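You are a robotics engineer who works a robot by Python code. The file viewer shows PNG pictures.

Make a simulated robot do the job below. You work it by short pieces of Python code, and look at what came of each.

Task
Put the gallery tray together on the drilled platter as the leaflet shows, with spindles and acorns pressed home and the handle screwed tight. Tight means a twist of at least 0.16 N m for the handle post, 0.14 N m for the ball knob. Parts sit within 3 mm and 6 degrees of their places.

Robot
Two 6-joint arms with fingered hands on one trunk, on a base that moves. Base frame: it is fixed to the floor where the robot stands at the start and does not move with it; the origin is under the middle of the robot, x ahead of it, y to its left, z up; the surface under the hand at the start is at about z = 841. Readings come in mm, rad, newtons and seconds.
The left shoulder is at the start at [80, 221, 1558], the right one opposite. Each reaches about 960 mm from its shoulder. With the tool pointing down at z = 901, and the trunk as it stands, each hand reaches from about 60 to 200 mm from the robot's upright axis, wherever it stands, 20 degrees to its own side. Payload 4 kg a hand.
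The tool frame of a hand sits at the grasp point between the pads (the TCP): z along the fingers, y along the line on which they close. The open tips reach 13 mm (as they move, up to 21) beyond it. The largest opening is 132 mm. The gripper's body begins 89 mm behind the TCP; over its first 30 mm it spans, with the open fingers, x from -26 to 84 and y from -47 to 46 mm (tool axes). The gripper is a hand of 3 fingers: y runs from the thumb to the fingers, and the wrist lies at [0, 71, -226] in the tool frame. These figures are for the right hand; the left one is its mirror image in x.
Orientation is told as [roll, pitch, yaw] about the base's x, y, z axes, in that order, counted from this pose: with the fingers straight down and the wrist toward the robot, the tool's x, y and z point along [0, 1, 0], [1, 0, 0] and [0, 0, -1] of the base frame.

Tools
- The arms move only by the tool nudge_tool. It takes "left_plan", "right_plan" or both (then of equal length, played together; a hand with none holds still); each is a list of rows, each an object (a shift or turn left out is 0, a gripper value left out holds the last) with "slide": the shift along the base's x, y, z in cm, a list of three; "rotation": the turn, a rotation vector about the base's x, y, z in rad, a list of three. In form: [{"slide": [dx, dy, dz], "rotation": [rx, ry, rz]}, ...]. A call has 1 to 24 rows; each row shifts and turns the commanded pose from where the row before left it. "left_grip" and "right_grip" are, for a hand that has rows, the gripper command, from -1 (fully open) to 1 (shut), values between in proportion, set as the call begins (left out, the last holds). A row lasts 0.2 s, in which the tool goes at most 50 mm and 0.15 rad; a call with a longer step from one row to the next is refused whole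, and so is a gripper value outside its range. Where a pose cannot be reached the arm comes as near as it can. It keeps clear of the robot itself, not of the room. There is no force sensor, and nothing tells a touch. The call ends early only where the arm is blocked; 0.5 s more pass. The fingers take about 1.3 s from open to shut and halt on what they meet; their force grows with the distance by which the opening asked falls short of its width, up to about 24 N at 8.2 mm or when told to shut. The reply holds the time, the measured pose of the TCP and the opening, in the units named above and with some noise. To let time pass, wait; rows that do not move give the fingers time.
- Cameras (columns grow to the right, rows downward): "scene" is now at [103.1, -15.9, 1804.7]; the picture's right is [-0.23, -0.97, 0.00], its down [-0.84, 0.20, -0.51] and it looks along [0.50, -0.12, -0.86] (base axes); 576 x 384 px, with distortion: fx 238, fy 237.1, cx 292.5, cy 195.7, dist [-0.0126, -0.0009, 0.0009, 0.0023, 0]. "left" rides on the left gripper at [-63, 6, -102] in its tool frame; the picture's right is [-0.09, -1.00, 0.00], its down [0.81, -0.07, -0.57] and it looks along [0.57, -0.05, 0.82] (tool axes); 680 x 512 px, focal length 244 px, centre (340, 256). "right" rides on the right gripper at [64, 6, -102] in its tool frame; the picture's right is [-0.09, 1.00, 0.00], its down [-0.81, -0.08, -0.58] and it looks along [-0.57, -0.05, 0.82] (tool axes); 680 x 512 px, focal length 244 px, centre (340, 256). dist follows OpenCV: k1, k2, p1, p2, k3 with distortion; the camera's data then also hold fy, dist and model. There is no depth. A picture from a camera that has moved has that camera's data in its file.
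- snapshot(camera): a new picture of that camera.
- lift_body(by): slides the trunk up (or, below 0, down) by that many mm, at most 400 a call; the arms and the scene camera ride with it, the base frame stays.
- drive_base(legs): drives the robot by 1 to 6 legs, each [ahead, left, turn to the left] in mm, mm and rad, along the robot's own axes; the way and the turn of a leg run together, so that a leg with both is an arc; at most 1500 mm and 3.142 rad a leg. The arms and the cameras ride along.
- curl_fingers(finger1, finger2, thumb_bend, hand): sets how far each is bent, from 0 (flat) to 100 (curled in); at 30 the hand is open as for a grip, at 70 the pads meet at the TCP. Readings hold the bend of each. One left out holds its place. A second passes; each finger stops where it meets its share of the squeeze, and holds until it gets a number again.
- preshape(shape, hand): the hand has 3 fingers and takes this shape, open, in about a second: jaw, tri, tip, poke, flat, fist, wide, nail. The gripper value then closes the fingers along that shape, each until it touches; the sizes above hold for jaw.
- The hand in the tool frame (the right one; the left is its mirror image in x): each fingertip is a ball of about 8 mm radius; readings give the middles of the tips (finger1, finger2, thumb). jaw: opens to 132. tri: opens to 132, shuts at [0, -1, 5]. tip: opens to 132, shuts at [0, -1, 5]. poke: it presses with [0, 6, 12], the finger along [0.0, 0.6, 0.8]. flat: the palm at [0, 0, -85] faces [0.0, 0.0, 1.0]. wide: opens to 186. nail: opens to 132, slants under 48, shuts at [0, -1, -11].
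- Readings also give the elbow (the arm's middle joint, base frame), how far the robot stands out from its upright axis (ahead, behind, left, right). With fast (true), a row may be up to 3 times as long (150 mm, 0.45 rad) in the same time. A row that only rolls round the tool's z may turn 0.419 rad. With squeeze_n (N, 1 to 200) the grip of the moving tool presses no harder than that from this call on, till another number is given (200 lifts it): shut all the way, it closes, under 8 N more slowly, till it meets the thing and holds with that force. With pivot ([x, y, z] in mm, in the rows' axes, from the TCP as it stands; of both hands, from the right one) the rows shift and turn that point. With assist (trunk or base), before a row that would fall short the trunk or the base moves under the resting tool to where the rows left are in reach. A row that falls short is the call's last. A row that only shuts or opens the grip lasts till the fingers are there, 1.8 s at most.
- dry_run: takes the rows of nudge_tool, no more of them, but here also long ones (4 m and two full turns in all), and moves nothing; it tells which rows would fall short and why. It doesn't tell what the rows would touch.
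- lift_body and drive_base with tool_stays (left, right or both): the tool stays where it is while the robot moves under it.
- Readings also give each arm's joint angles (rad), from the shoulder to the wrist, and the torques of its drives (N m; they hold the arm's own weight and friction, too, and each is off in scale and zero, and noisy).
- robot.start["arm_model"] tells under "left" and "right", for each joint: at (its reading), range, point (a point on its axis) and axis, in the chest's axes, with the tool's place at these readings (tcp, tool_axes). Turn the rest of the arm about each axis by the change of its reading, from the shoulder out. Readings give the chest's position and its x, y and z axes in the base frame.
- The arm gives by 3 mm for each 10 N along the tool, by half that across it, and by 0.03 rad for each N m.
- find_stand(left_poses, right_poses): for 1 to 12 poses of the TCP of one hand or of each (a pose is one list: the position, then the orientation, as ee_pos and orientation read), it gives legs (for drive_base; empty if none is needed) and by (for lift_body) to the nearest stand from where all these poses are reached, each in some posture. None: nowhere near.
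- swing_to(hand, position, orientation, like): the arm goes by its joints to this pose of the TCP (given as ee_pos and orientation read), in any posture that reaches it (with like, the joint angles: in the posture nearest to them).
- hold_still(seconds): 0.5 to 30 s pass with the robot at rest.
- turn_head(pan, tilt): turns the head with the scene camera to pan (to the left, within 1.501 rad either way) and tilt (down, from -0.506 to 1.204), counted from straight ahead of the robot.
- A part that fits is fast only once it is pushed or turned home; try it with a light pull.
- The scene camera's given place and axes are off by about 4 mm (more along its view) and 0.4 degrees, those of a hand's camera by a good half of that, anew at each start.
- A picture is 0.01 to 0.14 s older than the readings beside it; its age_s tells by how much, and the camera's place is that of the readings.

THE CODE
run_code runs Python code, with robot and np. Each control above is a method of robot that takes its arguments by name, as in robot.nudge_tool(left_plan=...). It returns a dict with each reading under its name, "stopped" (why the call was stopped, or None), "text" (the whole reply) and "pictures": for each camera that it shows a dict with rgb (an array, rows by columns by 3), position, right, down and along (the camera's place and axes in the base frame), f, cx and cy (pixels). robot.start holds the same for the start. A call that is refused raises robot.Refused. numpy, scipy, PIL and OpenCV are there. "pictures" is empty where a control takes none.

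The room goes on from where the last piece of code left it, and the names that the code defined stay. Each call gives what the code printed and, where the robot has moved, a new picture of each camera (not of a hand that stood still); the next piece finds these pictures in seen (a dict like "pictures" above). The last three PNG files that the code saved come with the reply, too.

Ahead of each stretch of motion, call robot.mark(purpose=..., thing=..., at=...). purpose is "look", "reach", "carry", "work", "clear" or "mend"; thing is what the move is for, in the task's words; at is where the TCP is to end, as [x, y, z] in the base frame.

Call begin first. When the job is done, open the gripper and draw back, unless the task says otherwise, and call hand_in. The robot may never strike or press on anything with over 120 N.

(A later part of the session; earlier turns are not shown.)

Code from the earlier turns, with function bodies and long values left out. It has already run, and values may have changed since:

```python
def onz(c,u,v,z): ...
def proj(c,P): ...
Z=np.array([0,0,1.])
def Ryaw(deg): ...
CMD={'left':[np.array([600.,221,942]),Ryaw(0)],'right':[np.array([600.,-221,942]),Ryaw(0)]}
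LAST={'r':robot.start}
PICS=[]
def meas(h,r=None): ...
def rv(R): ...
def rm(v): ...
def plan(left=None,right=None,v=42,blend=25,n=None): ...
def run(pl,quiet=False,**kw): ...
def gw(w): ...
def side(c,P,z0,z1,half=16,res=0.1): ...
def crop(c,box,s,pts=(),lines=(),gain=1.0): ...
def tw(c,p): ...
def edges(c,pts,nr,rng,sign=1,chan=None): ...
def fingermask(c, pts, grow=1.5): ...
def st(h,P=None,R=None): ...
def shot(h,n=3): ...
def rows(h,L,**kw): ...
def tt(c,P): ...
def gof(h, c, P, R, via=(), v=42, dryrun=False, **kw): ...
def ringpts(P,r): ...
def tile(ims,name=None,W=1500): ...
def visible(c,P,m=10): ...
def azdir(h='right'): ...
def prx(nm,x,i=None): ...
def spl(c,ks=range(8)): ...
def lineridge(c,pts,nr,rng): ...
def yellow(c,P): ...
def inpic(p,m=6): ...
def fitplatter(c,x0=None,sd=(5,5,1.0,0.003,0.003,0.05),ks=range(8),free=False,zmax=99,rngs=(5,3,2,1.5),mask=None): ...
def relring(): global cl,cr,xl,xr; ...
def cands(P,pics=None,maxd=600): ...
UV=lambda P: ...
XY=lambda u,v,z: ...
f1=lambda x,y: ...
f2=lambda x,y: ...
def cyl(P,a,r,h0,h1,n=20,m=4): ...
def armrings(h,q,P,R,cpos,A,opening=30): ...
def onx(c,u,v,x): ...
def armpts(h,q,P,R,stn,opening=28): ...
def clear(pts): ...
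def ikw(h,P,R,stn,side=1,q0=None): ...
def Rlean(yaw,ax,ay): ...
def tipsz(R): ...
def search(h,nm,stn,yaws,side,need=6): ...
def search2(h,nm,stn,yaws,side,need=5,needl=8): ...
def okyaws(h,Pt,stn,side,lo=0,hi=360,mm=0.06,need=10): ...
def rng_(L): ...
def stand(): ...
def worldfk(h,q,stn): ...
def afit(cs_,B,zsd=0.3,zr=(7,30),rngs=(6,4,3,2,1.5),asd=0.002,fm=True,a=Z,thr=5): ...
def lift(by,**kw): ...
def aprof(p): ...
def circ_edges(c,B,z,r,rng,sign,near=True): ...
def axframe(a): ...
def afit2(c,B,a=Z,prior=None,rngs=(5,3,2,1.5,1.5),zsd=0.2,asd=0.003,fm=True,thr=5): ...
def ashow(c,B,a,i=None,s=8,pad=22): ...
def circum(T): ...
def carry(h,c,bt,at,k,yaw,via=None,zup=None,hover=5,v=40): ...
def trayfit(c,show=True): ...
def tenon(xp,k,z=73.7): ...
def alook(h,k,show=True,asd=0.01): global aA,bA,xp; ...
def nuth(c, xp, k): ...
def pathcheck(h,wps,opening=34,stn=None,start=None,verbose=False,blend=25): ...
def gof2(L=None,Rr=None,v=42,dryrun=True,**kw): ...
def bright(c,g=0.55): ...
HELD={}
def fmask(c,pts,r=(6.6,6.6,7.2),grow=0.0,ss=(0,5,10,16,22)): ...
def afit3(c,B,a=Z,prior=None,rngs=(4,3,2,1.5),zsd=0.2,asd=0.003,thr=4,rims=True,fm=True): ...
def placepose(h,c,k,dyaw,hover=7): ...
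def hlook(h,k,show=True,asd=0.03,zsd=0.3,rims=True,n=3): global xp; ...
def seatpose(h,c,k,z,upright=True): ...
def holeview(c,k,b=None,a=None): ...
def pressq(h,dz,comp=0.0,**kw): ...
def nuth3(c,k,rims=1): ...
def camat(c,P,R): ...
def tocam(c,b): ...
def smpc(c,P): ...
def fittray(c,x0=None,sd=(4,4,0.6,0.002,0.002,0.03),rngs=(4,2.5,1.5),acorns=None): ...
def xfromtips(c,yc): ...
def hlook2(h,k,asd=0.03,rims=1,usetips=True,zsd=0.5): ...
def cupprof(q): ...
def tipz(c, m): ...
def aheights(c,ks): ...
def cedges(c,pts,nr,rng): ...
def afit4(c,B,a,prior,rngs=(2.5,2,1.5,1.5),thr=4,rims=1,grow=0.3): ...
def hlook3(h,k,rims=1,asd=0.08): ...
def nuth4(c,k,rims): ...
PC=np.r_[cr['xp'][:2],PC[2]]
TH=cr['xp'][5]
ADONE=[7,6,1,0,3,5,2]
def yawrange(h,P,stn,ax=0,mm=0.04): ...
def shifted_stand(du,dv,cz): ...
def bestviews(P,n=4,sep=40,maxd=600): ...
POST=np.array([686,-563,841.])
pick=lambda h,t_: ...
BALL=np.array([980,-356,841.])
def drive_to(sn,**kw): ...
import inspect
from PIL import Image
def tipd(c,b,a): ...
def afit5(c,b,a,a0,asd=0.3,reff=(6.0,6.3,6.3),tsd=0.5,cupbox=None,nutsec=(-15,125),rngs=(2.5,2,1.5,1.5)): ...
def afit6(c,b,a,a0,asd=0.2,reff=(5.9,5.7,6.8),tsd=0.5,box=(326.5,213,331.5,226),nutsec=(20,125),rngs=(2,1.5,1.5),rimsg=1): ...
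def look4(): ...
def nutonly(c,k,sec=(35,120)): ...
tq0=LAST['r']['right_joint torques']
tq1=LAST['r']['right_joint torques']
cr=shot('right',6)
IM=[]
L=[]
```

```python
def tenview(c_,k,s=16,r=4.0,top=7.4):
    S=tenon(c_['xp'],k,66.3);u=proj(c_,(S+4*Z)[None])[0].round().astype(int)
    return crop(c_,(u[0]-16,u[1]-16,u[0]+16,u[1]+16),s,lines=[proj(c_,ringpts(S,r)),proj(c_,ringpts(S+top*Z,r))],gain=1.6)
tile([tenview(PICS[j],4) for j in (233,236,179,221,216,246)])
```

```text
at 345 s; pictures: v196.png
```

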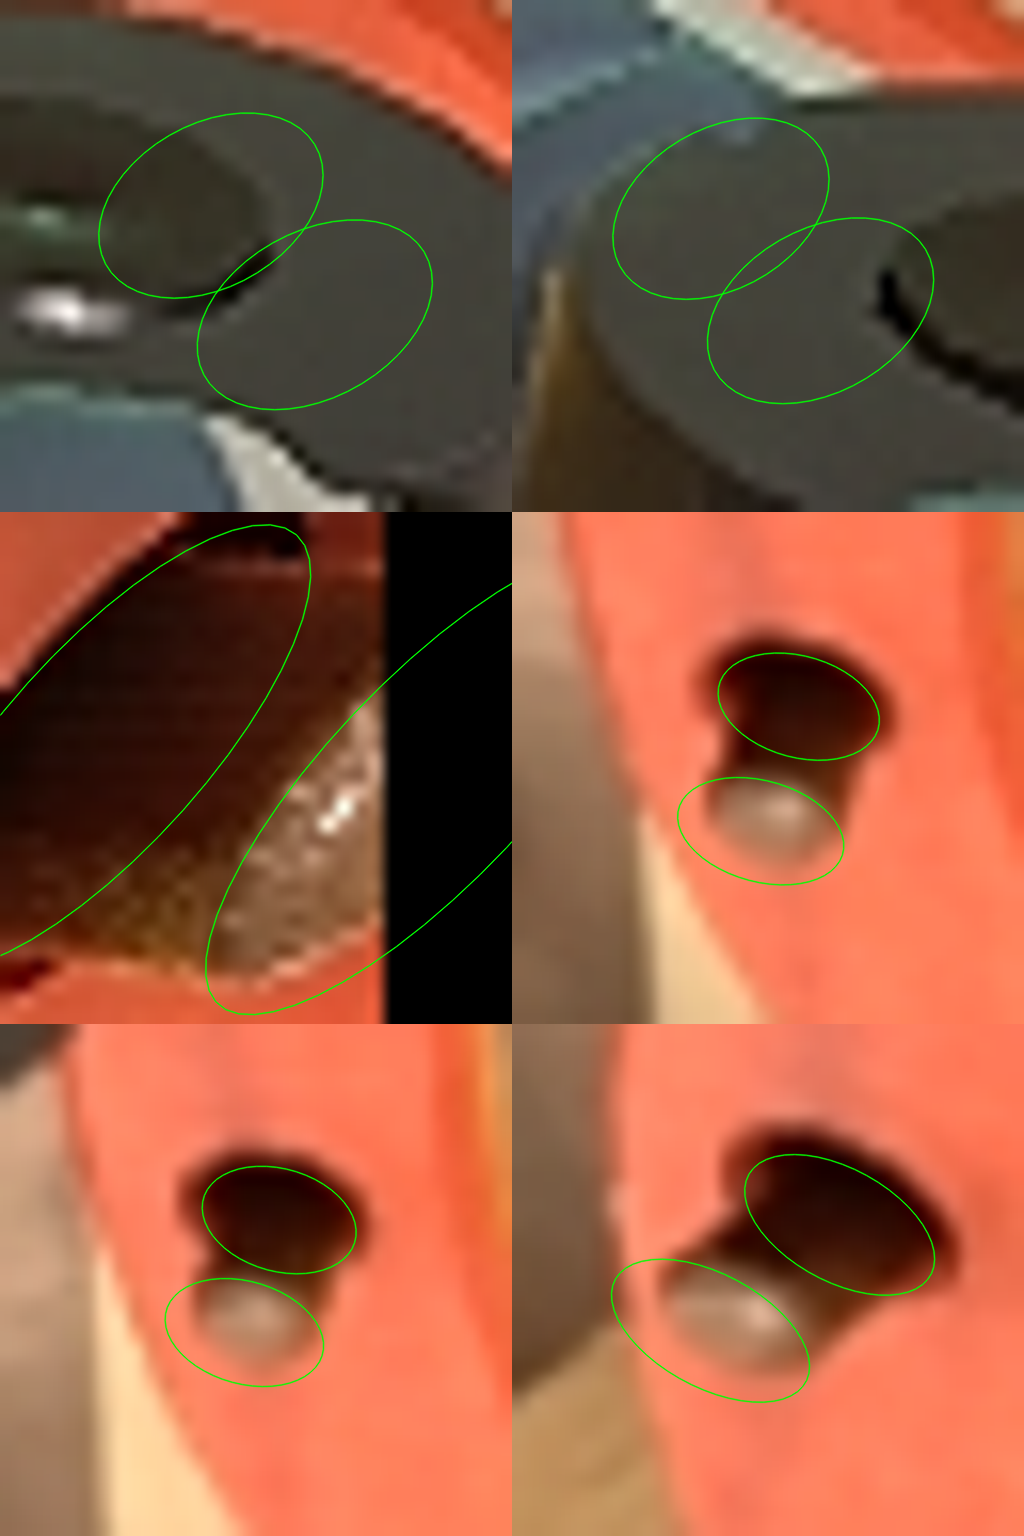

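```python
c=PICS[265];HELD['right']=(np.array([-1.3,3.0,19.7]),c['tR'].T@(np.array([-0.085,-0.035,1])/np.linalg.norm([-0.085,-0.035,1])))
TO4=np.array([-0.45,0.7,0])
P,R=seatpose('right',c,4,11.5);P=P+TO4
robot.mark(purpose='mend',thing='acorn',at=[float(x) for x in P])
print(P-c['tp'],rv(R@c['tR'].T))
bt=HELD['right'][0];b0=tw(c,bt);Rm=rm(0.5*rv(R@c['tR'].T))@c['tR']
dp=CMD['right'][0]-c['tp'];dR=CMD['right'][1]@c['tR'].T
wps=[(b0+[0.3,-0.1,4]-Rm@bt+dp,dR@Rm),(P+dp,dR@R)]
run(plan(right=wps,n=3,blend=2),True,right_grip=1,squeeze_n=11);st('right',P,R)
def look4():
    c=shot('right',8);xp,it=fittray(c);c['xp']=xp;bt,at=HELD['right'];prx('tray',xp-np.r_[PC,0,0,TH]);S=tenon(xp,4,66.3);tq=LAST['r']['right_joint torques']
    b,a,i=afit6(c,tw(c,bt),c['tR']@at,c['tR']@at,asd=0.1,box=(322,210,334,228),rngs=(3,2,1.5,1.5));c.update(b=b,a=a)
    print('axis',a[:2],'base',tt(c,b),i['n'],round(i['rms'],3),'\n base-seat',b-S,'by grip',tw(c,bt)-S,tipd(c,b,a),'j2,j4',tq[1],tq[3],'R',tipz(c,0))
    Image.fromarray(np.asarray(ashow(c,b,a,i,10,14))).save('a.png');return c
cr=look4()
```

```text
[2.28 0.58 6.3 ] [-0.03  0.08 -0.  ]
t=346.4 right [ 529.6 -192.5  958.1] aim-off [-0.18 -3.97  0.57] w=5.3 miss [ 0.43  0.27 -0.62] rot [-0.7 -0.8  1.3] tips [[12.1, 8.0, 5.2], [-12.0, 11.3, 5.2], [-0.6, -9.2, 3.1]]
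tray [-0.04 -0.02  0.17] tilt [-0.3  0.2] turn -0.02
axis [-0.01 -0.02] base [-1.73  3.16 20.54] [49, 43, 21] 0.141 
 base-seat [-1.22  1.91 10.59] by grip [-0.88  1.59 11.42] (array([5.67, 4.93, 6.63]), array([16.43, 15.69, 15.91])) j2,j4 11.64 6.15 R 13.191906549121416
at 346 s; pictures: scene, right, a.png
```

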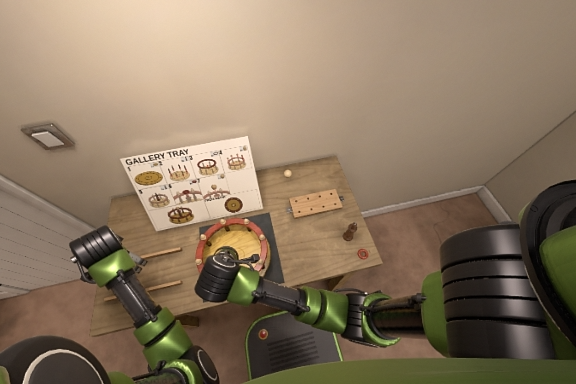

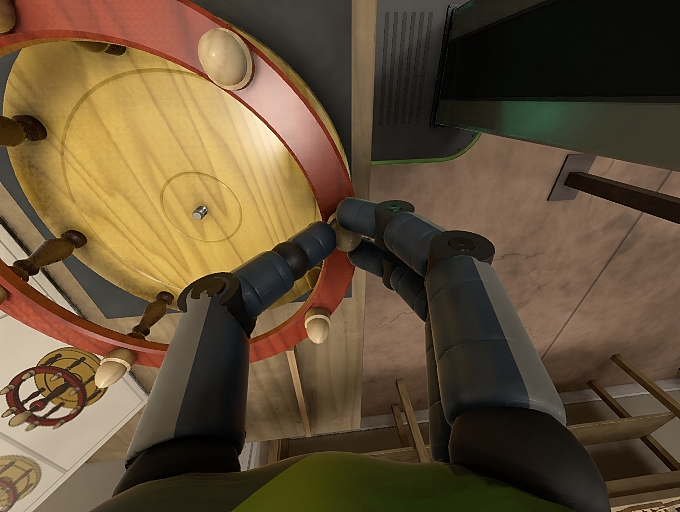

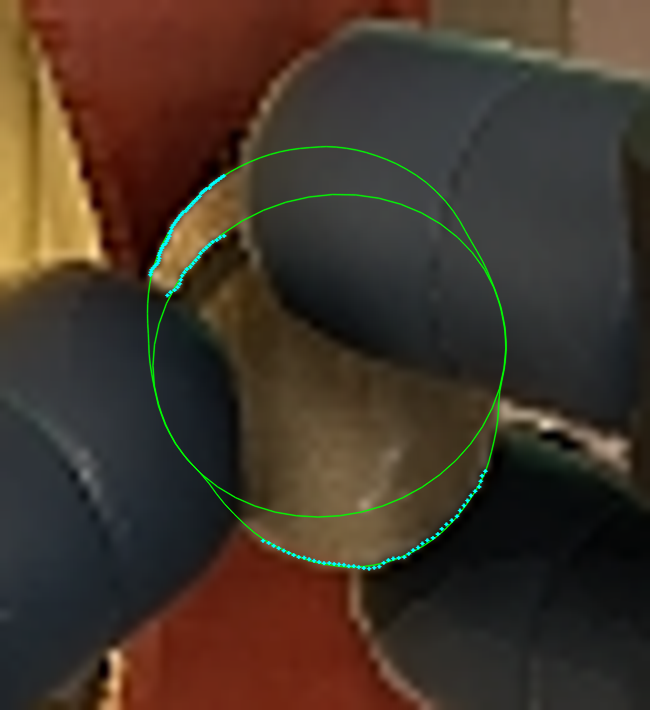

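```python
HELD['right']=(tt(cr,cr['b']),cr['tR'].T@cr['a'])
rows('right',[(0.4,-1.1,-0.3),(0,0,-2.6),(0,0,-2.8)]);st('right');cr=look4()
```

```text
t=347.4 right [ 529.6 -194.6  951.8] aim-off [-0.58 -4.97 -0.03] w=5.9 tips [[12.1, 8.0, 5.2], [-12.0, 11.3, 5.2], [-0.6, -9.2, 3.1]]
tray [-0.96 -0.23 -0.6 ] tilt [ 0.6 -0.1] turn 0.02
axis [-0.01 -0.02] base [-1.76  2.93 20.19] [48, 45, 21] 0.132 
 base-seat [0.33 0.11 5.32] by grip [ 0.09 -0.01  5.  ] (array([5.67, 5.02, 6.37]), array([16.17, 15.35, 15.58])) j2,j4 10.42 5.15 R 13.191906549121416
at 347 s; pictures: scene, right, a.png
```

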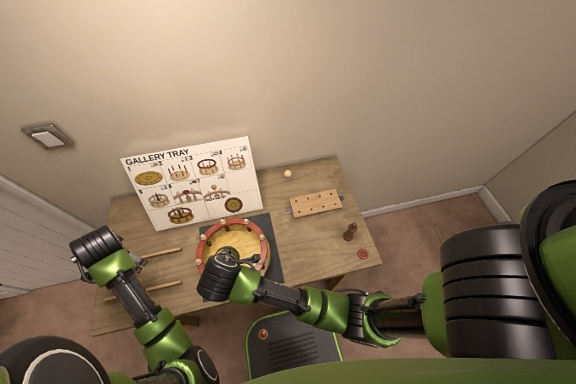

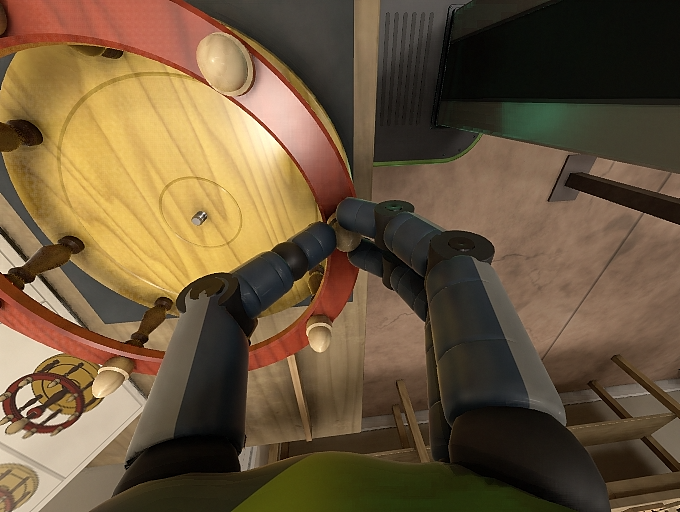

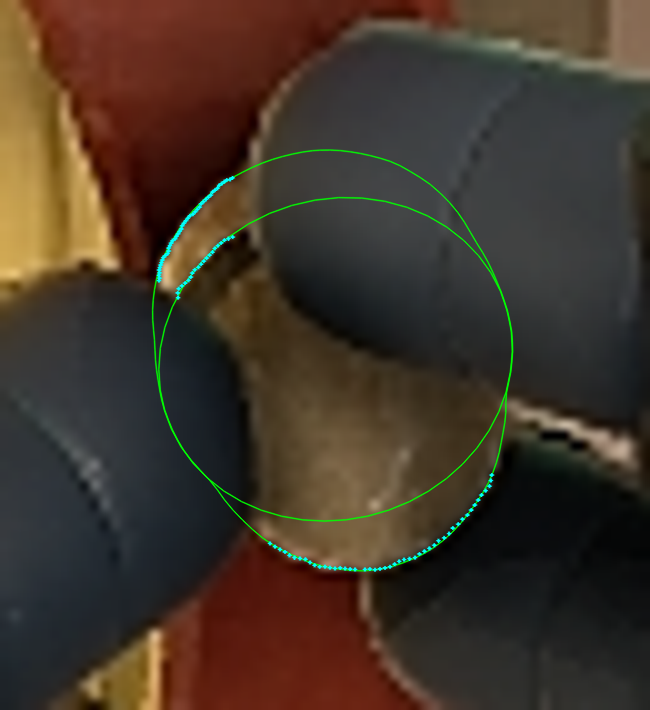

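```python
robot.mark(purpose='work',thing='acorn',at=[float(x) for x in cr['tp']-[0,0,6]])
tq0=np.array(LAST['r']['right_joint torques'])
rows('right',[(-0.4,0.3,-2.5)]+[tuple((-azdir('right')*1.7+[0,0,-13.0])/5)]*5);st('right');cr=look4();print(np.array(LAST['r']['right_joint torques'])-tq0,nutonly(cr,4),tt(cr,tenon(cr['xp'],4,66.3)))
```

```text
t=349.0 right [ 530.4 -193.   946.6] aim-off [ 1.28 -2.1  10.27] w=7.9 tips [[12.4, 9.1, 4.2], [-12.0, 11.3, 5.2], [0.2, -8.1, 1.9]]
tray [0.53 0.63 0.03] tilt [ 1.  -0.2] turn -0.0
axis [-0.01  0.01] base [-1.13  3.67 18.11] [49, 41, 10] 0.176 
 base-seat [-0.71  0.57  1.82] by grip [-0.61  1.15 -0.66] (array([5.61, 4.69, 5.66]), array([14.62, 13.51, 14.84])) j2,j4 -0.88 -1.52 R 12.986378103193955
[  0.67 -11.3    0.16  -6.67   0.81  -0.27   0.18] [ 3.25 -0.26] [-0.44  2.94 19.88]
at 349 s; pictures: scene, right, a.png
```

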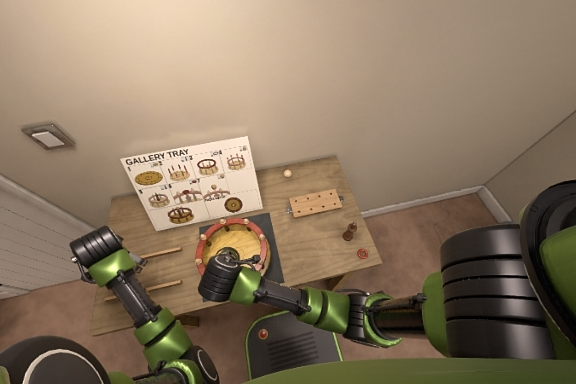

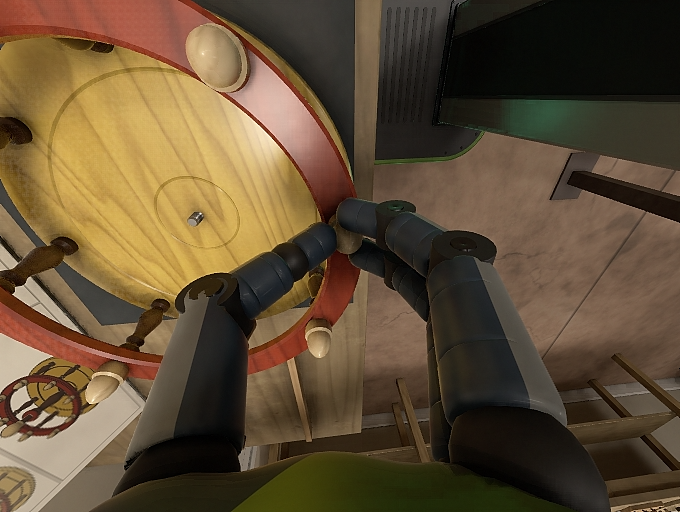

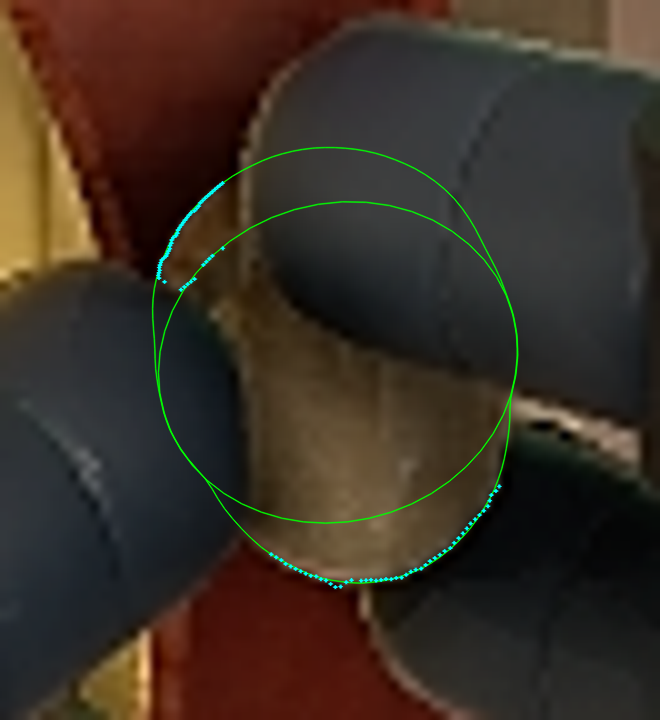

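```python
done_t={7:170,6:184,1:196,0:212,3:223,5:236,2:246,4:999}
IM=[];L=[]
for k in range(8):
    cand=[]
    for j,c_ in enumerate(PICS[:252]):
        if j>150 and 'xp' in c_ and j<done_t[k]-9:
            S=tenon(c_['xp'],k,66.3);d=np.linalg.norm(S-c_['position']);ang=float(np.degrees(np.arccos((c_['position']-S)[2]/d)))
            if visible(c_,S+4*Z,6) and (S-c_['position'])@c_['along']>30 and ang>45:
                u=proj(c_,(S+4*Z)[None])
                if 25<u[0,0]<655 and 25<u[0,1]<490 and not fingermask(c_,u,6)[0]:
                    q=c_['rgb'][int(u[0,1])-12:int(u[0,1])+12,int(u[0,0])-12:int(u[0,0])+12].reshape(-1,3).astype(float)
                    if (q[:,0]>1.6*q[:,1]).mean()>0.4: cand.append((round(d),j,c_['h'],round(ang)))
    cand.sort();print(k,cand[:6])
    if cand: L.append((k,cand[0][1]))
print(L);tile([tenview(PICS[j],k,14,3.2) for k,j in L])
```

```text
0 [(196, 176, 'left', 53), (196, 193, 'left', 59), (197, 178, 'left', 53), (197, 185, 'left', 53), (197, 192, 'left', 58), (198, 172, 'left', 48)]
1 []
2 [(196, 209, 'right', 52), (198, 208, 'right', 51), (198, 211, 'right', 51), (201, 205, 'right', 50), (202, 197, 'right', 49), (202, 199, 'right', 49)]
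3 [(204, 172, 'left', 50), (206, 193, 'left', 60), (207, 192, 'left', 60), (209, 176, 'left', 56), (210, 178, 'left', 56), (210, 185, 'left', 56)]
4 [(196, 221, 'left', 53), (197, 220, 'left', 53), (197, 222, 'left', 53), (200, 218, 'left', 52), (203, 216, 'left', 50), (207, 214, 'left', 46)]
5 [(254, 220, 'left', 62), (254, 221, 'left', 63), (254, 222, 'left', 62), (256, 218, 'left', 61), (259, 216, 'left', 60), (263, 214, 'left', 57)]
6 []
7 []
[(0, 176), (2, 209), (3, 172), (4, 221), (5, 220)]
at 349 s; pictures: v197.png
```

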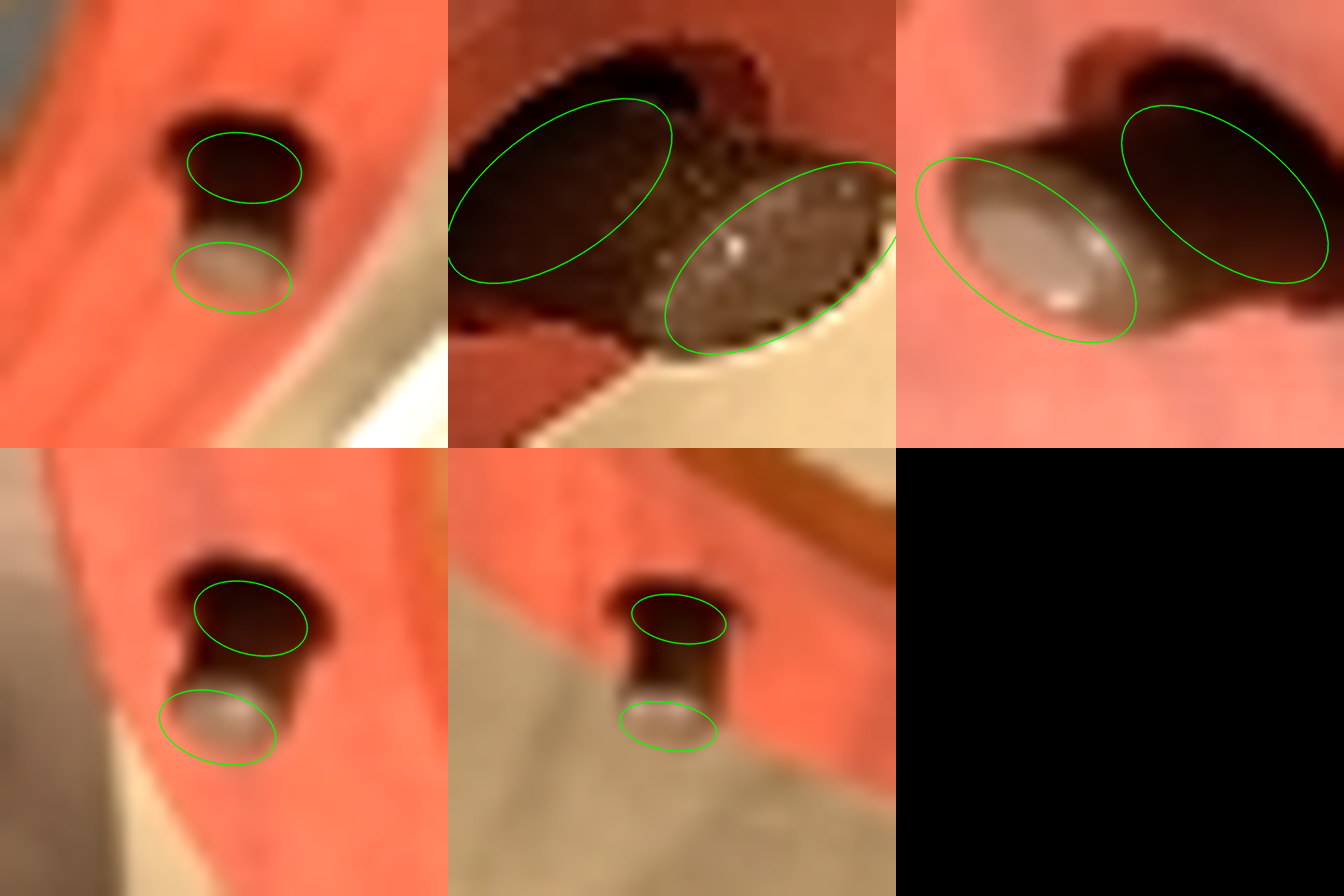

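```python
pressq('right',-12.3,-1.7);cr=look4();print(np.array(LAST['r']['right_joint torques'])-tq0,nutonly(cr,4),tt(cr,tenon(cr['xp'],4,66.3)))
```

```text
t=350.3 right [ 529.6 -193.4  948.8] aim-off [-0.18 -4.07  0.17] w=6.8 tips [[12.1, 8.2, 5.1], [-12.0, 11.3, 5.2], [-0.1, -8.5, 2.2]]
tray [-0.28  0.15  0.2 ] tilt [ 0.1 -0.4] turn -0.04
axis [-0.02 -0.02] base [-1.72  3.25 19.73] [48, 39, 18] 0.143 
 base-seat [-0.4   0.36  1.7 ] by grip [-0.4   0.34  0.89] (array([5.56, 4.77, 6.22]), array([15.81, 14.92, 15.92])) j2,j4 12.41 6.43 R 13.013345605081296
[-0.18  1.99  0.09  1.28 -0.06 -0.08  0.09] [ 2.17 -0.27] [-1.33  2.77 21.4 ]
at 350 s; pictures: scene, a.png
```

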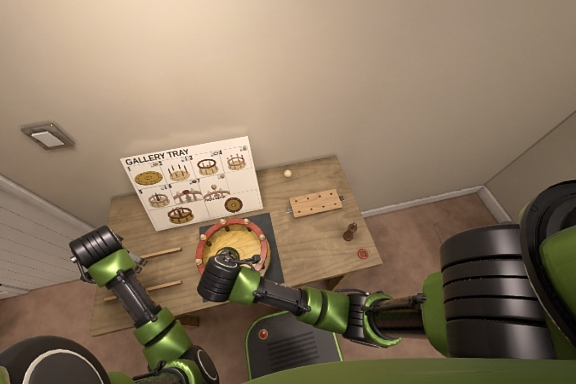

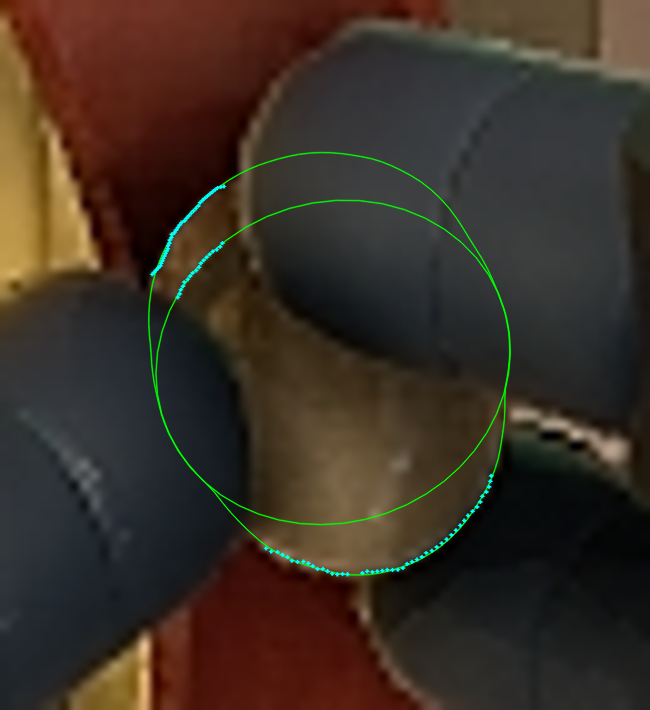

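```python
rows('right',[(0,0,2.0)]);st('right');cr=look4();print(np.array(LAST['r']['right_joint torques'])-tq0,nutonly(cr,4),tt(cr,tenon(cr['xp'],4,66.3)))
```

```text
t=351.2 right [ 529.9 -193.4  951.4] aim-off [ 0.12 -4.07  0.77] w=5.4 tips [[12.5, 7.9, 3.6], [-12.0, 11.3, 5.2], [1.0, -8.7, 2.0]]
tray [-0.17  0.46  0.23] tilt [ 0.3 -0.5] turn -0.02
axis [-0.01 -0.02] base [-1.35  3.07 22.25] [47, 50, 24] 0.264 
 base-seat [-0.74 -0.02  2.34] by grip [-0.76  0.42  4.04] (array([6.02, 5.66, 7.07]), array([19.69, 17.38, 18.75])) j2,j4 13.25 6.03 R 13.043490913303511
[-0.38  2.83  0.93  0.88  0.07 -0.1  -0.06] [ 2.46 -0.43] [-1.25  2.12 24.51]
at 351 s; pictures: scene, right, a.png
```

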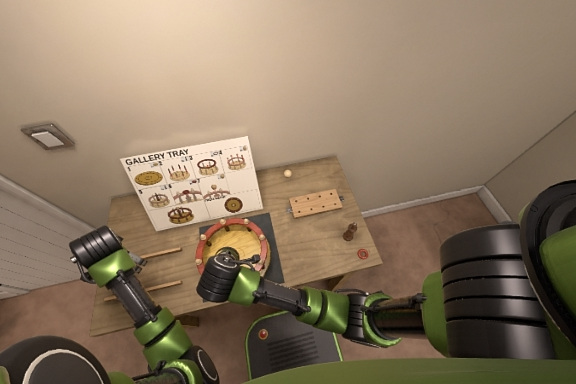

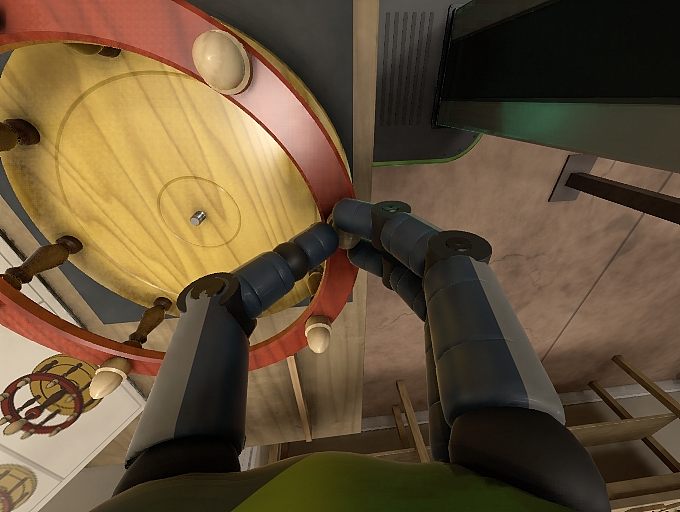

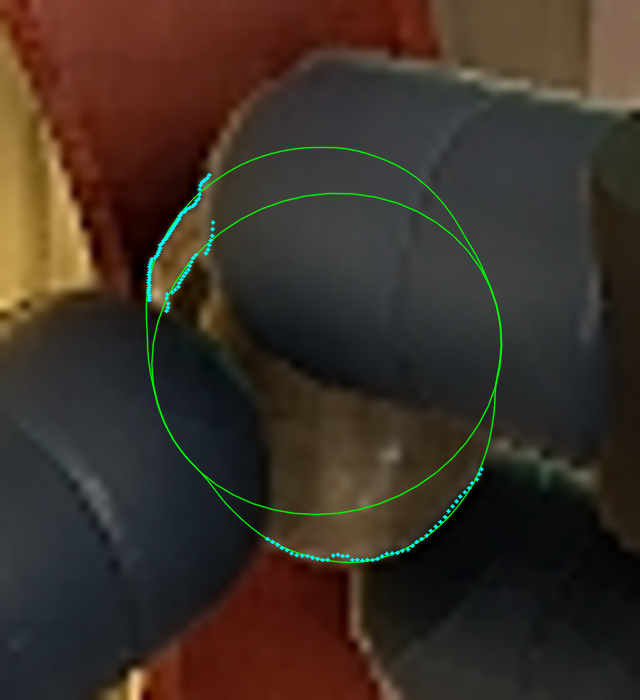

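```python
robot.mark(purpose='clear',thing='acorn',at=[float(x) for x in cr['tp']+[0,0,122]])
rows('right',[(0,0,0)],right_grip=gw(34));st('right')
ca=shot('right',8);ca['xp'],it=fittray(ca);_=aheights(ca,[4,5,3,2,1])
lift(1585-stand()[3])
cb=shot('right',8);cb['xp'],it=fittray(cb);prx('tray',cb['xp']-np.r_[PC,0,0,TH])
for k in (4,5,3,6):
  try:
    S=tenon(cb['xp'],k,66.3);b,a,i=afit3(cb,S+Z,prior=lambda b,a:np.r_[(b-S)[:2]/3,a[:2]/0.02,((b-S)[2]-0.8)/0.1],rngs=(3,2,1.5),fm=True);print(k,b-S,i['n'],round(i['rms'],2))
    if k==4: Image.fromarray(np.asarray(ashow(cb,b,a,i,14,14))).save('a.png')
  except Exception as e: print(k,e)
```

```text
t=352.5 right [ 529.  -192.6  952.1] aim-off [-0.78 -3.27  1.47] w=34.1 tips [[12.0, 25.3, 5.3], [-11.4, 25.6, 5.8], [0.1, -25.2, 4.2]]
acorn 4 [-0.46 -0.07  2.88] [-0.02 -0.01] 155 0.29
acorn 5 [ 0.2  -0.09  2.87] [-0.09  0.02] 225 0.34
acorn 3 [0.11 0.04 1.45] [ 0.   -0.02] 148 0.28
acorn 2 [ 0.29 -0.03  0.96] [-0.01 -0.02] 84 0.28
acorn 1 [-0.07  0.02  0.97] [-0.   -0.03] 164 0.35
None [263.8, -353.8, 1584.4]
t=354.5 left [ 586.5  130.5 1098.8] aim-off [0.87 3.72 1.58] w=33.2 tips [[-12.2, 24.6, 5.3], [12.8, 25.0, 5.0], [1.1, -25.7, 4.5]]
t=354.5 right [ 529.3 -192.2 1072.5] aim-off [-0.78 -3.27  1.47] w=34.1 tips [[12.0, 25.3, 5.3], [-11.4, 25.6, 5.8], [0.1, -25.2, 4.2]]
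tray [-1.03  0.48 -0.55] tilt [-0.2  0.6] turn -0.01
4 [-0.98  0.8   0.8 ] 113 0.28
5 [-0.14 -0.26  0.8 ] 127 0.35
3 [0.07 0.47 0.8 ] 104 0.21
6 [-0.1   0.23  0.8 ] 151 0.24
at 354 s; pictures: scene, right, left, a.png
```

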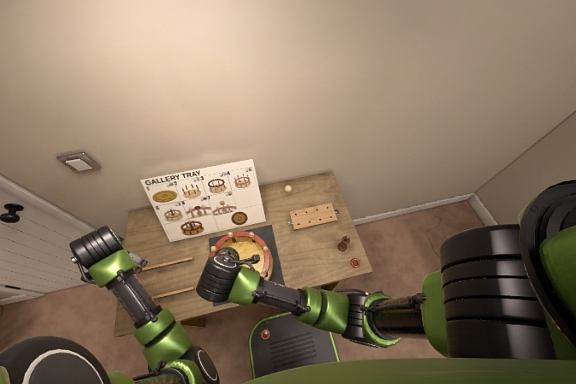

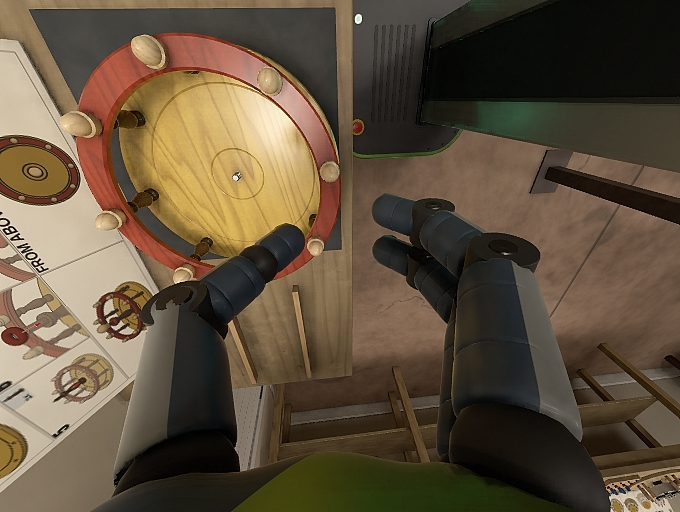

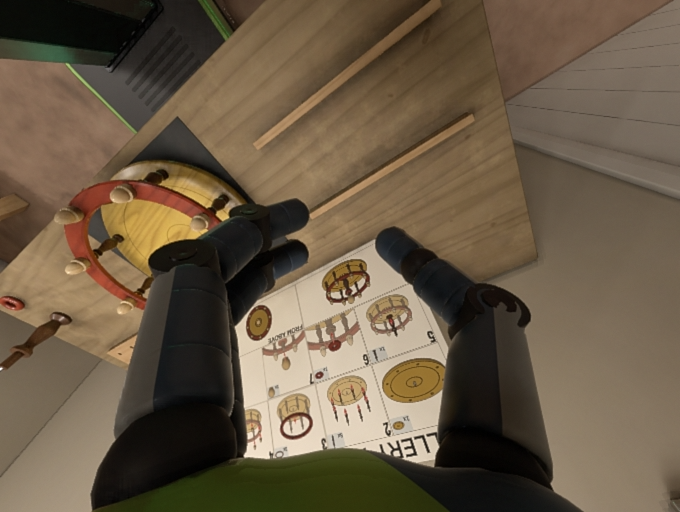

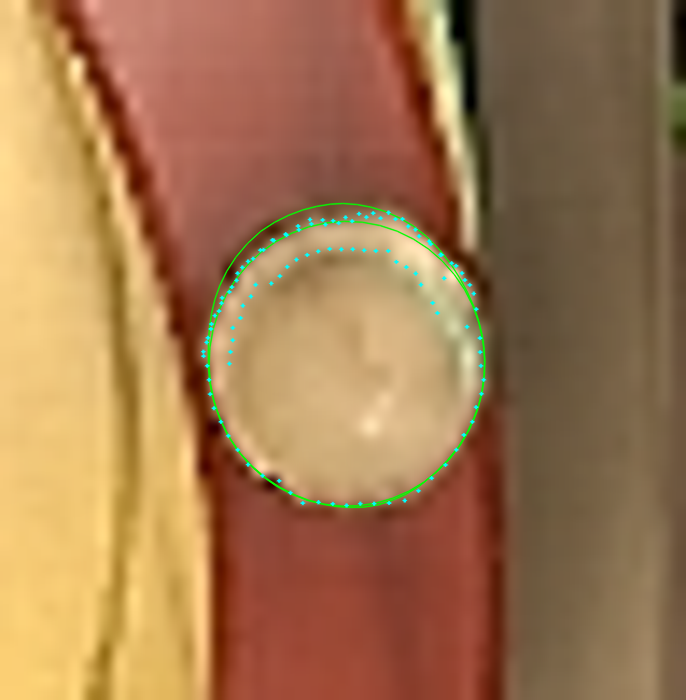

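```python
cl=shot('left',10);cl['xp'],it=fittray(cl);prx('tray',cl['xp']-np.r_[PC,0,0,TH]);print(it['n'])
IM=aheights(cl,[4,5,3,2,6,7]);tile(IM)
```

```text
tray [ 0.14 -0.03  0.31] tilt [ 0.1 -0.3] turn -0.0
[(0, 21), (0, 42), (1, 43), (2, 17), (1, 47), (2, 41), (1, 16), (1, 68), (2, 35), (1, 38), (2, 26), (3, 306)]
acorn 4 [-0.3   0.02  0.44] [-0.04  0.05] 114 0.21
acorn 5 [-0.01 -0.    1.26] [-0.02  0.06] 108 0.2
acorn 3 [-0.09  0.02  0.26] [0.   0.01] 115 0.21
acorn 2 [-0.02 -0.01  0.59] [-0.01  0.01] 93 0.22
acorn 6 [0.   0.   0.95] [-0.03  0.04] 99 0.22
numpy/_core/fromnumeric.py:3860: RuntimeWarning: Mean of empty slice.
  return _methods._mean(a, axis=axis, dtype=dtype,
numpy/_core/_methods.py:144: RuntimeWarning: invalid value encountered in scalar divide
  ret = ret.dtype.type(ret / rcount)
acorn 7 [0. 0. 0.] [0. 0.] 0 nan
at 354 s; pictures: v198.png
```

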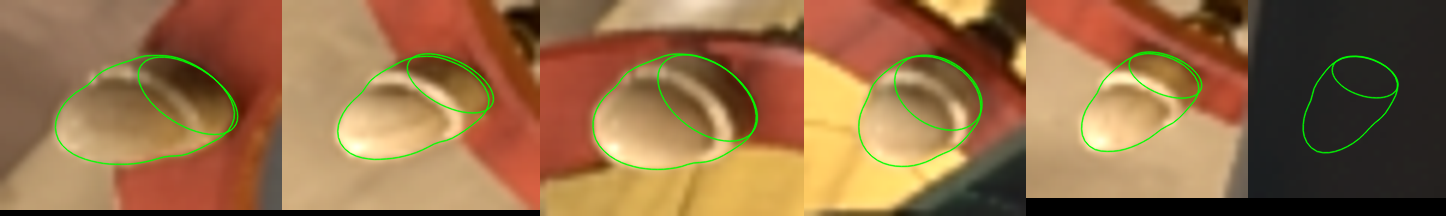

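```python
ADONE.append(4);print(POST,BALL)
R=Ryaw(150);GP=np.array([0,2.2,4.0]);PB=np.array([POST[0],POST[1],841.0]);G=PB+[0,0,40]-R@GP
pathcheck('right',[(G+[0,0,108],R),(G,R)],50)
print(yawrange('right',np.r_[PC[:2],906],stand()),yawrange('right',G,stand()))
Rt=meas('right')[1];ax=Rt[:,2]
for desc,kw,rowsx in (('pivot',dict(pivot=[2,0,0]),[{'rotation':list(map(float,ax*0.4))}]*2),('slide',{},[{'rotation':list(map(float,ax*0.4)),'slide':[0.08,0,-0.01]}]*2)):
    try: print(desc,robot.dry_run(right_plan=rowsx,**kw)['text'][:400])
    except Exception as e: print(desc,'ERR',e)
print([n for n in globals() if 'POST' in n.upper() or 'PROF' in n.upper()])
```

```text
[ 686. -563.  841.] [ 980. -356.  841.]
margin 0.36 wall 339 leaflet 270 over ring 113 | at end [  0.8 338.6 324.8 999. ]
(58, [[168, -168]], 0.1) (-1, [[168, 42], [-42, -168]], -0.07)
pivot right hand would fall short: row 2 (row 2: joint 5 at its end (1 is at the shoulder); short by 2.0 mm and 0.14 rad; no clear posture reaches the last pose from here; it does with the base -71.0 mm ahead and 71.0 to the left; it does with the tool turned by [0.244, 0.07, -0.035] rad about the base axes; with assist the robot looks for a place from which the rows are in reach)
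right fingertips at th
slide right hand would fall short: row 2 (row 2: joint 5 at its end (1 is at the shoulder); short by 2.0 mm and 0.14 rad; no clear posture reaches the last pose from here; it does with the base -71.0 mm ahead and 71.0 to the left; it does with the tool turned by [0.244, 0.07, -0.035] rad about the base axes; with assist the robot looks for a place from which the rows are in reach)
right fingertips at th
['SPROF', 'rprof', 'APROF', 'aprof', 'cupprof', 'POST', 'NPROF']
at 354 s; pictures: scene
```

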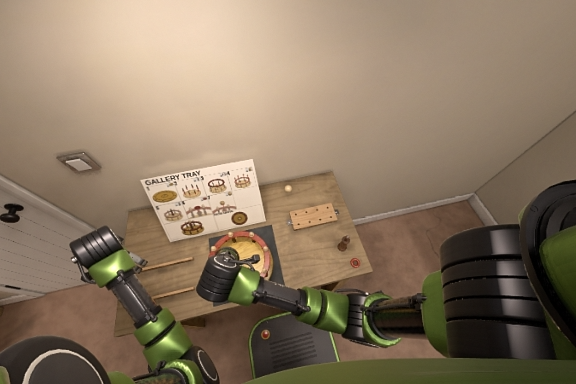

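```python
L=[]
for j,c_ in enumerate(PICS):
    W=np.array([PB,PB+60*Z,PB+122*Z]);
    if ((W-c_['position'])@c_['along']).min()<40: continue
    u=proj(c_,W)
    if not((u[:,0]>10)&(u[:,0]<670)&(u[:,1]>10)&(u[:,1]<500)).all(): continue
    try:
        if fingermask(c_,u,4).any(): continue
    except Exception as e: continue
    L.append((round(float(np.linalg.norm(u[0]-u[2]))),j,c_['h'],round(float(np.linalg.norm(W[1]-c_['position']))),round(float(np.degrees(np.arccos((c_['position']-W[1])[2]/np.linalg.norm(W[1]-c_['position']))))),u[1].round()))
L.sort(key=lambda x:x[3])
for l in L[:25]: print(l)
```

```text
(81, 220, 'left', 568, 75, array([361., 442.]))
(81, 221, 'left', 568, 75, array([361., 442.]))
(81, 222, 'left', 568, 75, array([361., 443.]))
(81, 223, 'left', 568, 75, array([361., 441.]))
(80, 218, 'left', 569, 75, array([361., 440.]))
(80, 214, 'left', 570, 73, array([357., 442.]))
(78, 216, 'left', 570, 74, array([361., 435.]))
(92, 172, 'left', 583, 74, array([192., 434.]))
(100, 243, 'left', 592, 75, array([155., 433.]))
(100, 244, 'left', 593, 75, array([156., 433.]))
(100, 245, 'left', 593, 75, array([155., 434.]))
(100, 246, 'left', 593, 75, array([156., 433.]))
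(99, 242, 'left', 594, 75, array([156., 432.]))
(74, 176, 'left', 595, 76, array([216., 385.]))
(74, 178, 'left', 596, 76, array([215., 385.]))
(74, 185, 'left', 596, 76, array([215., 385.]))
(97, 241, 'left', 596, 74, array([159., 428.]))
(73, 174, 'left', 597, 76, array([216., 385.]))
(97, 240, 'left', 597, 74, array([158., 429.]))
(67, 192, 'left', 603, 78, array([227., 364.]))
(67, 193, 'left', 603, 78, array([226., 364.]))
(67, 194, 'left', 603, 77, array([227., 363.]))
(67, 196, 'left', 603, 77, array([228., 363.]))
(66, 190, 'left', 604, 77, array([228., 363.]))
(66, 188, 'left', 605, 77, array([229., 360.]))
at 354 s; pictures: none, as the robot has not moved
```

```python
def sideview(c_,P,z0,z1,half,res=0.2,gain=1.5):
    c_=dict(c_);c_['rgb']=np.clip(255*(c_['rgb']/255.)**0.75*gain/1.2,0,255).astype(np.uint8);return side(c_,P,z0,z1,half,res)
tile([sideview(PICS[j],PB,830,975,32) for j in (221,244,172)]+[sideview(cl,PB,830,975,32)])
```

```text
at 354 s; pictures: v199.png
```

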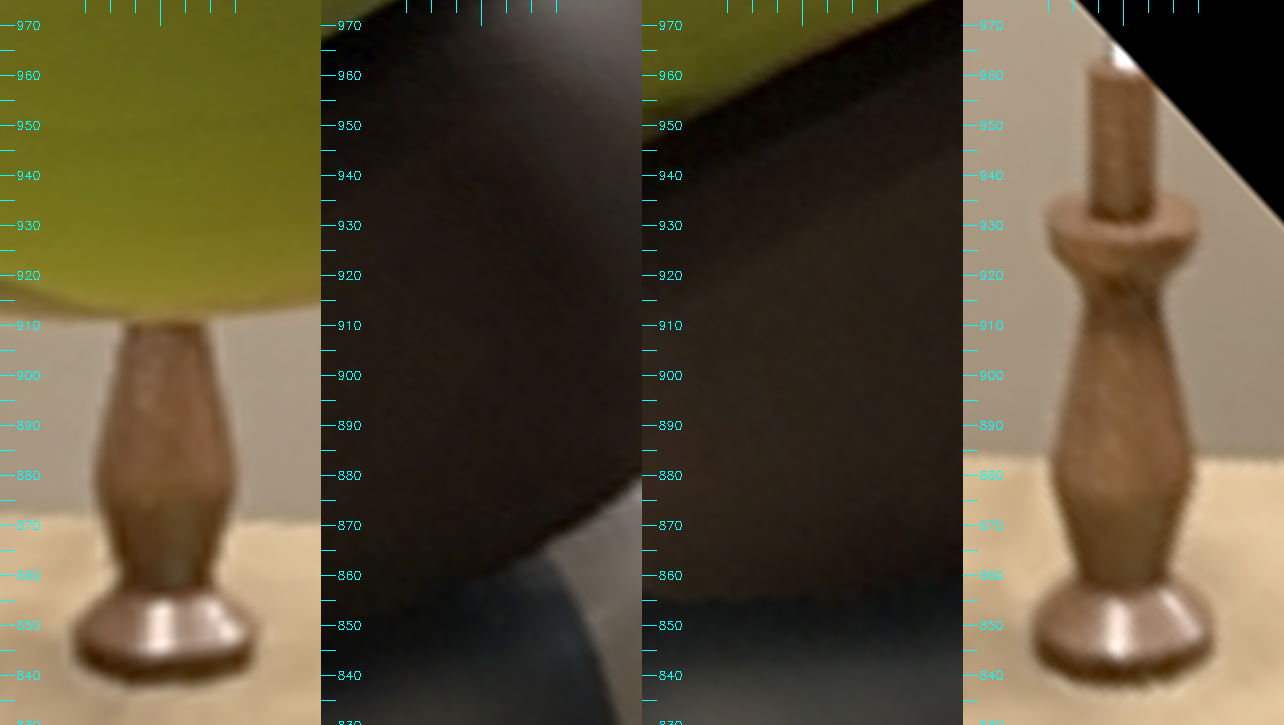

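```python
R=Ryaw(150);Hh=np.r_[G[:2],1008]
robot.mark(purpose='reach',thing='handle post',at=[float(x) for x in G+[0,0,10]])
gof('right',cb,Hh,R,via=[(np.r_[Hh[:2]+[-14,34],1022],Ryaw(154))],dryrun=True,right_grip=gw(50));st('right',Hh,R)
cr=shot('right',8)
u=proj(cr,np.array([PB,PB+130*Z]));print(u)
Image.fromarray(np.asarray(crop(cr,(280,130,400,290),7,lines=[proj(cr,ringpts(PB+z*Z,r)) for z,r in ((5,18),(88,15.5),(118,6.8))],gain=1.6))).save('a.png')
```

```text
t=357.2 right [ 687.6 -565.6 1010.7] aim-off [-1.22 -5.07  3.85] w=50.2 miss [-0.31 -1.5   2.7 ] rot [-1.4 -0.4  0. ] tips [[12.0, 32.9, 5.9], [-11.4, 32.8, 5.5], [-0.2, -34.0, 4.2]]
[[340.58 158.33]
 [341.1  210.  ]]
at 357 s; pictures: scene, right, a.png
```

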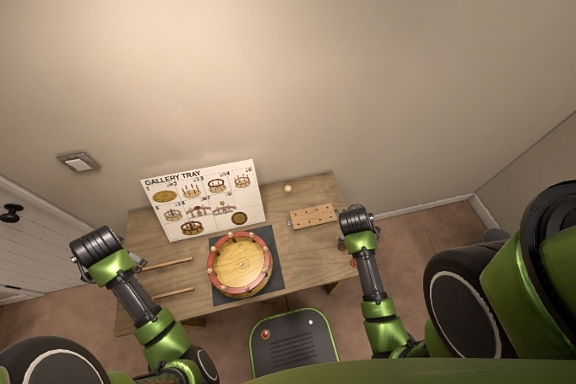

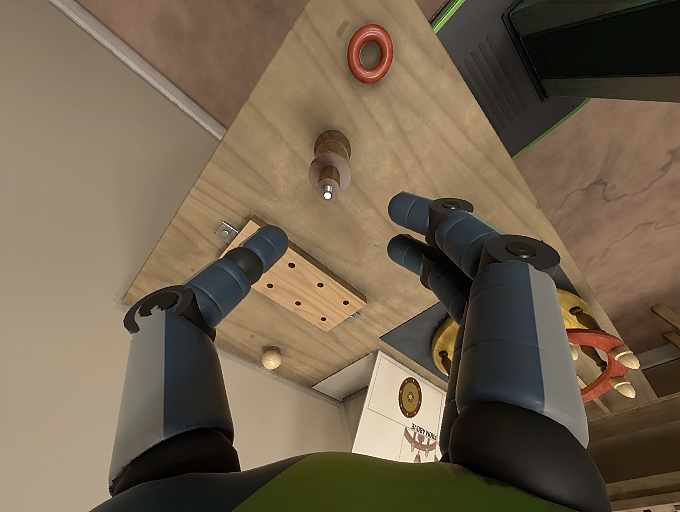

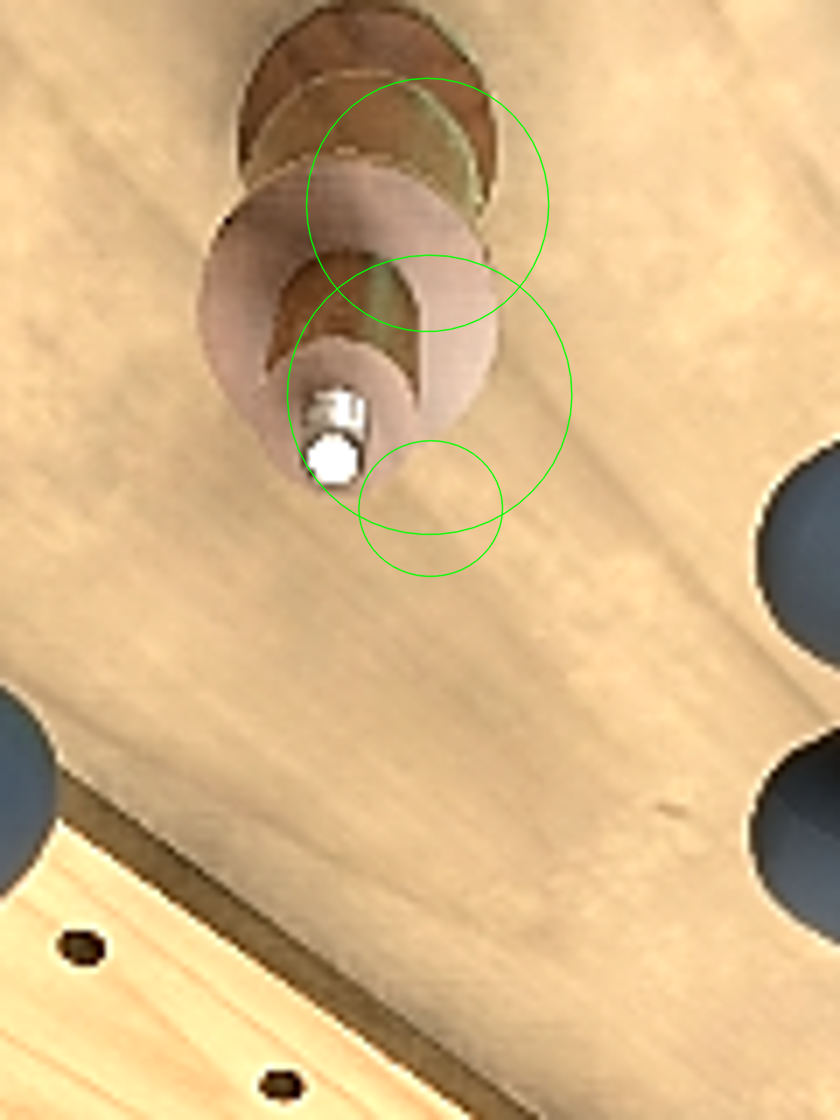

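```python
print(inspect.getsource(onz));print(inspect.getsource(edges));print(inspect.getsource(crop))
f0=onz(cr,np.array([332.4,149.0]),846);print(f0)
for nm,uv,rp in (('foot',(332.4,149.0),18.6),('shoulder',(329.6,173.6),21.3),('tenon top',(328.3,189.3),10.9),('stud base',(328.0,189.5),4.6),('stud top',(327.4,195.7),4.4)):
    zs=np.arange(840,1000,0.1);d=[np.linalg.norm(proj(cr,np.array([[f0[0],f0[1],z]]))[0]-uv) for z in zs];z=zs[int(np.argmin(d))]
    print(nm,round(z-841,1),round(min(d),2),'r',round(rp*((np.r_[f0[:2],z]-cr['position'])@cr['along'])/244.3,2))
PB=np.r_[f0[:2],841.]
tile([sideview(PICS[221],PB,830,985,32),sideview(cl,PB,830,985,32)])
```

```text
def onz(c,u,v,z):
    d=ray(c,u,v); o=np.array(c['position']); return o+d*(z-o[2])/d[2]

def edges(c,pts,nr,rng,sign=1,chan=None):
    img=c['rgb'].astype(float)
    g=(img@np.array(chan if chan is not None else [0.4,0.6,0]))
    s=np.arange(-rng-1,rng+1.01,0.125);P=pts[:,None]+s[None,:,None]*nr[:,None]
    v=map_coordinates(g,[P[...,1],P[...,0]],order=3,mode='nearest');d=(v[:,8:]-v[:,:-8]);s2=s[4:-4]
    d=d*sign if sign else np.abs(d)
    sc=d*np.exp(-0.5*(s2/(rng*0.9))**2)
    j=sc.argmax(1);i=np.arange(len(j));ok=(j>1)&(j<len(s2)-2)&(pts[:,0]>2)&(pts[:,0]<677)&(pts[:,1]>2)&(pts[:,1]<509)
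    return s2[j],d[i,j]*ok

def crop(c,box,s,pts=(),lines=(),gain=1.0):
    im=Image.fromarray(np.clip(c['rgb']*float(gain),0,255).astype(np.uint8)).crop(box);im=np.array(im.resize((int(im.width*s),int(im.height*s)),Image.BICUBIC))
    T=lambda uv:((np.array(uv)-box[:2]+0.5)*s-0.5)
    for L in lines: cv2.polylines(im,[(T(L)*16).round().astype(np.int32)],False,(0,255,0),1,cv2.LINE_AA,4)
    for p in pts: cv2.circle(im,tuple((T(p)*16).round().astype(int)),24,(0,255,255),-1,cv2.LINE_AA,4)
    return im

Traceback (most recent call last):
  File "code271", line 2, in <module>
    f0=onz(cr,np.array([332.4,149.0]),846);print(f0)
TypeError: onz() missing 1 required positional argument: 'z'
at 357 s; pictures: none, as the robot has not moved
```

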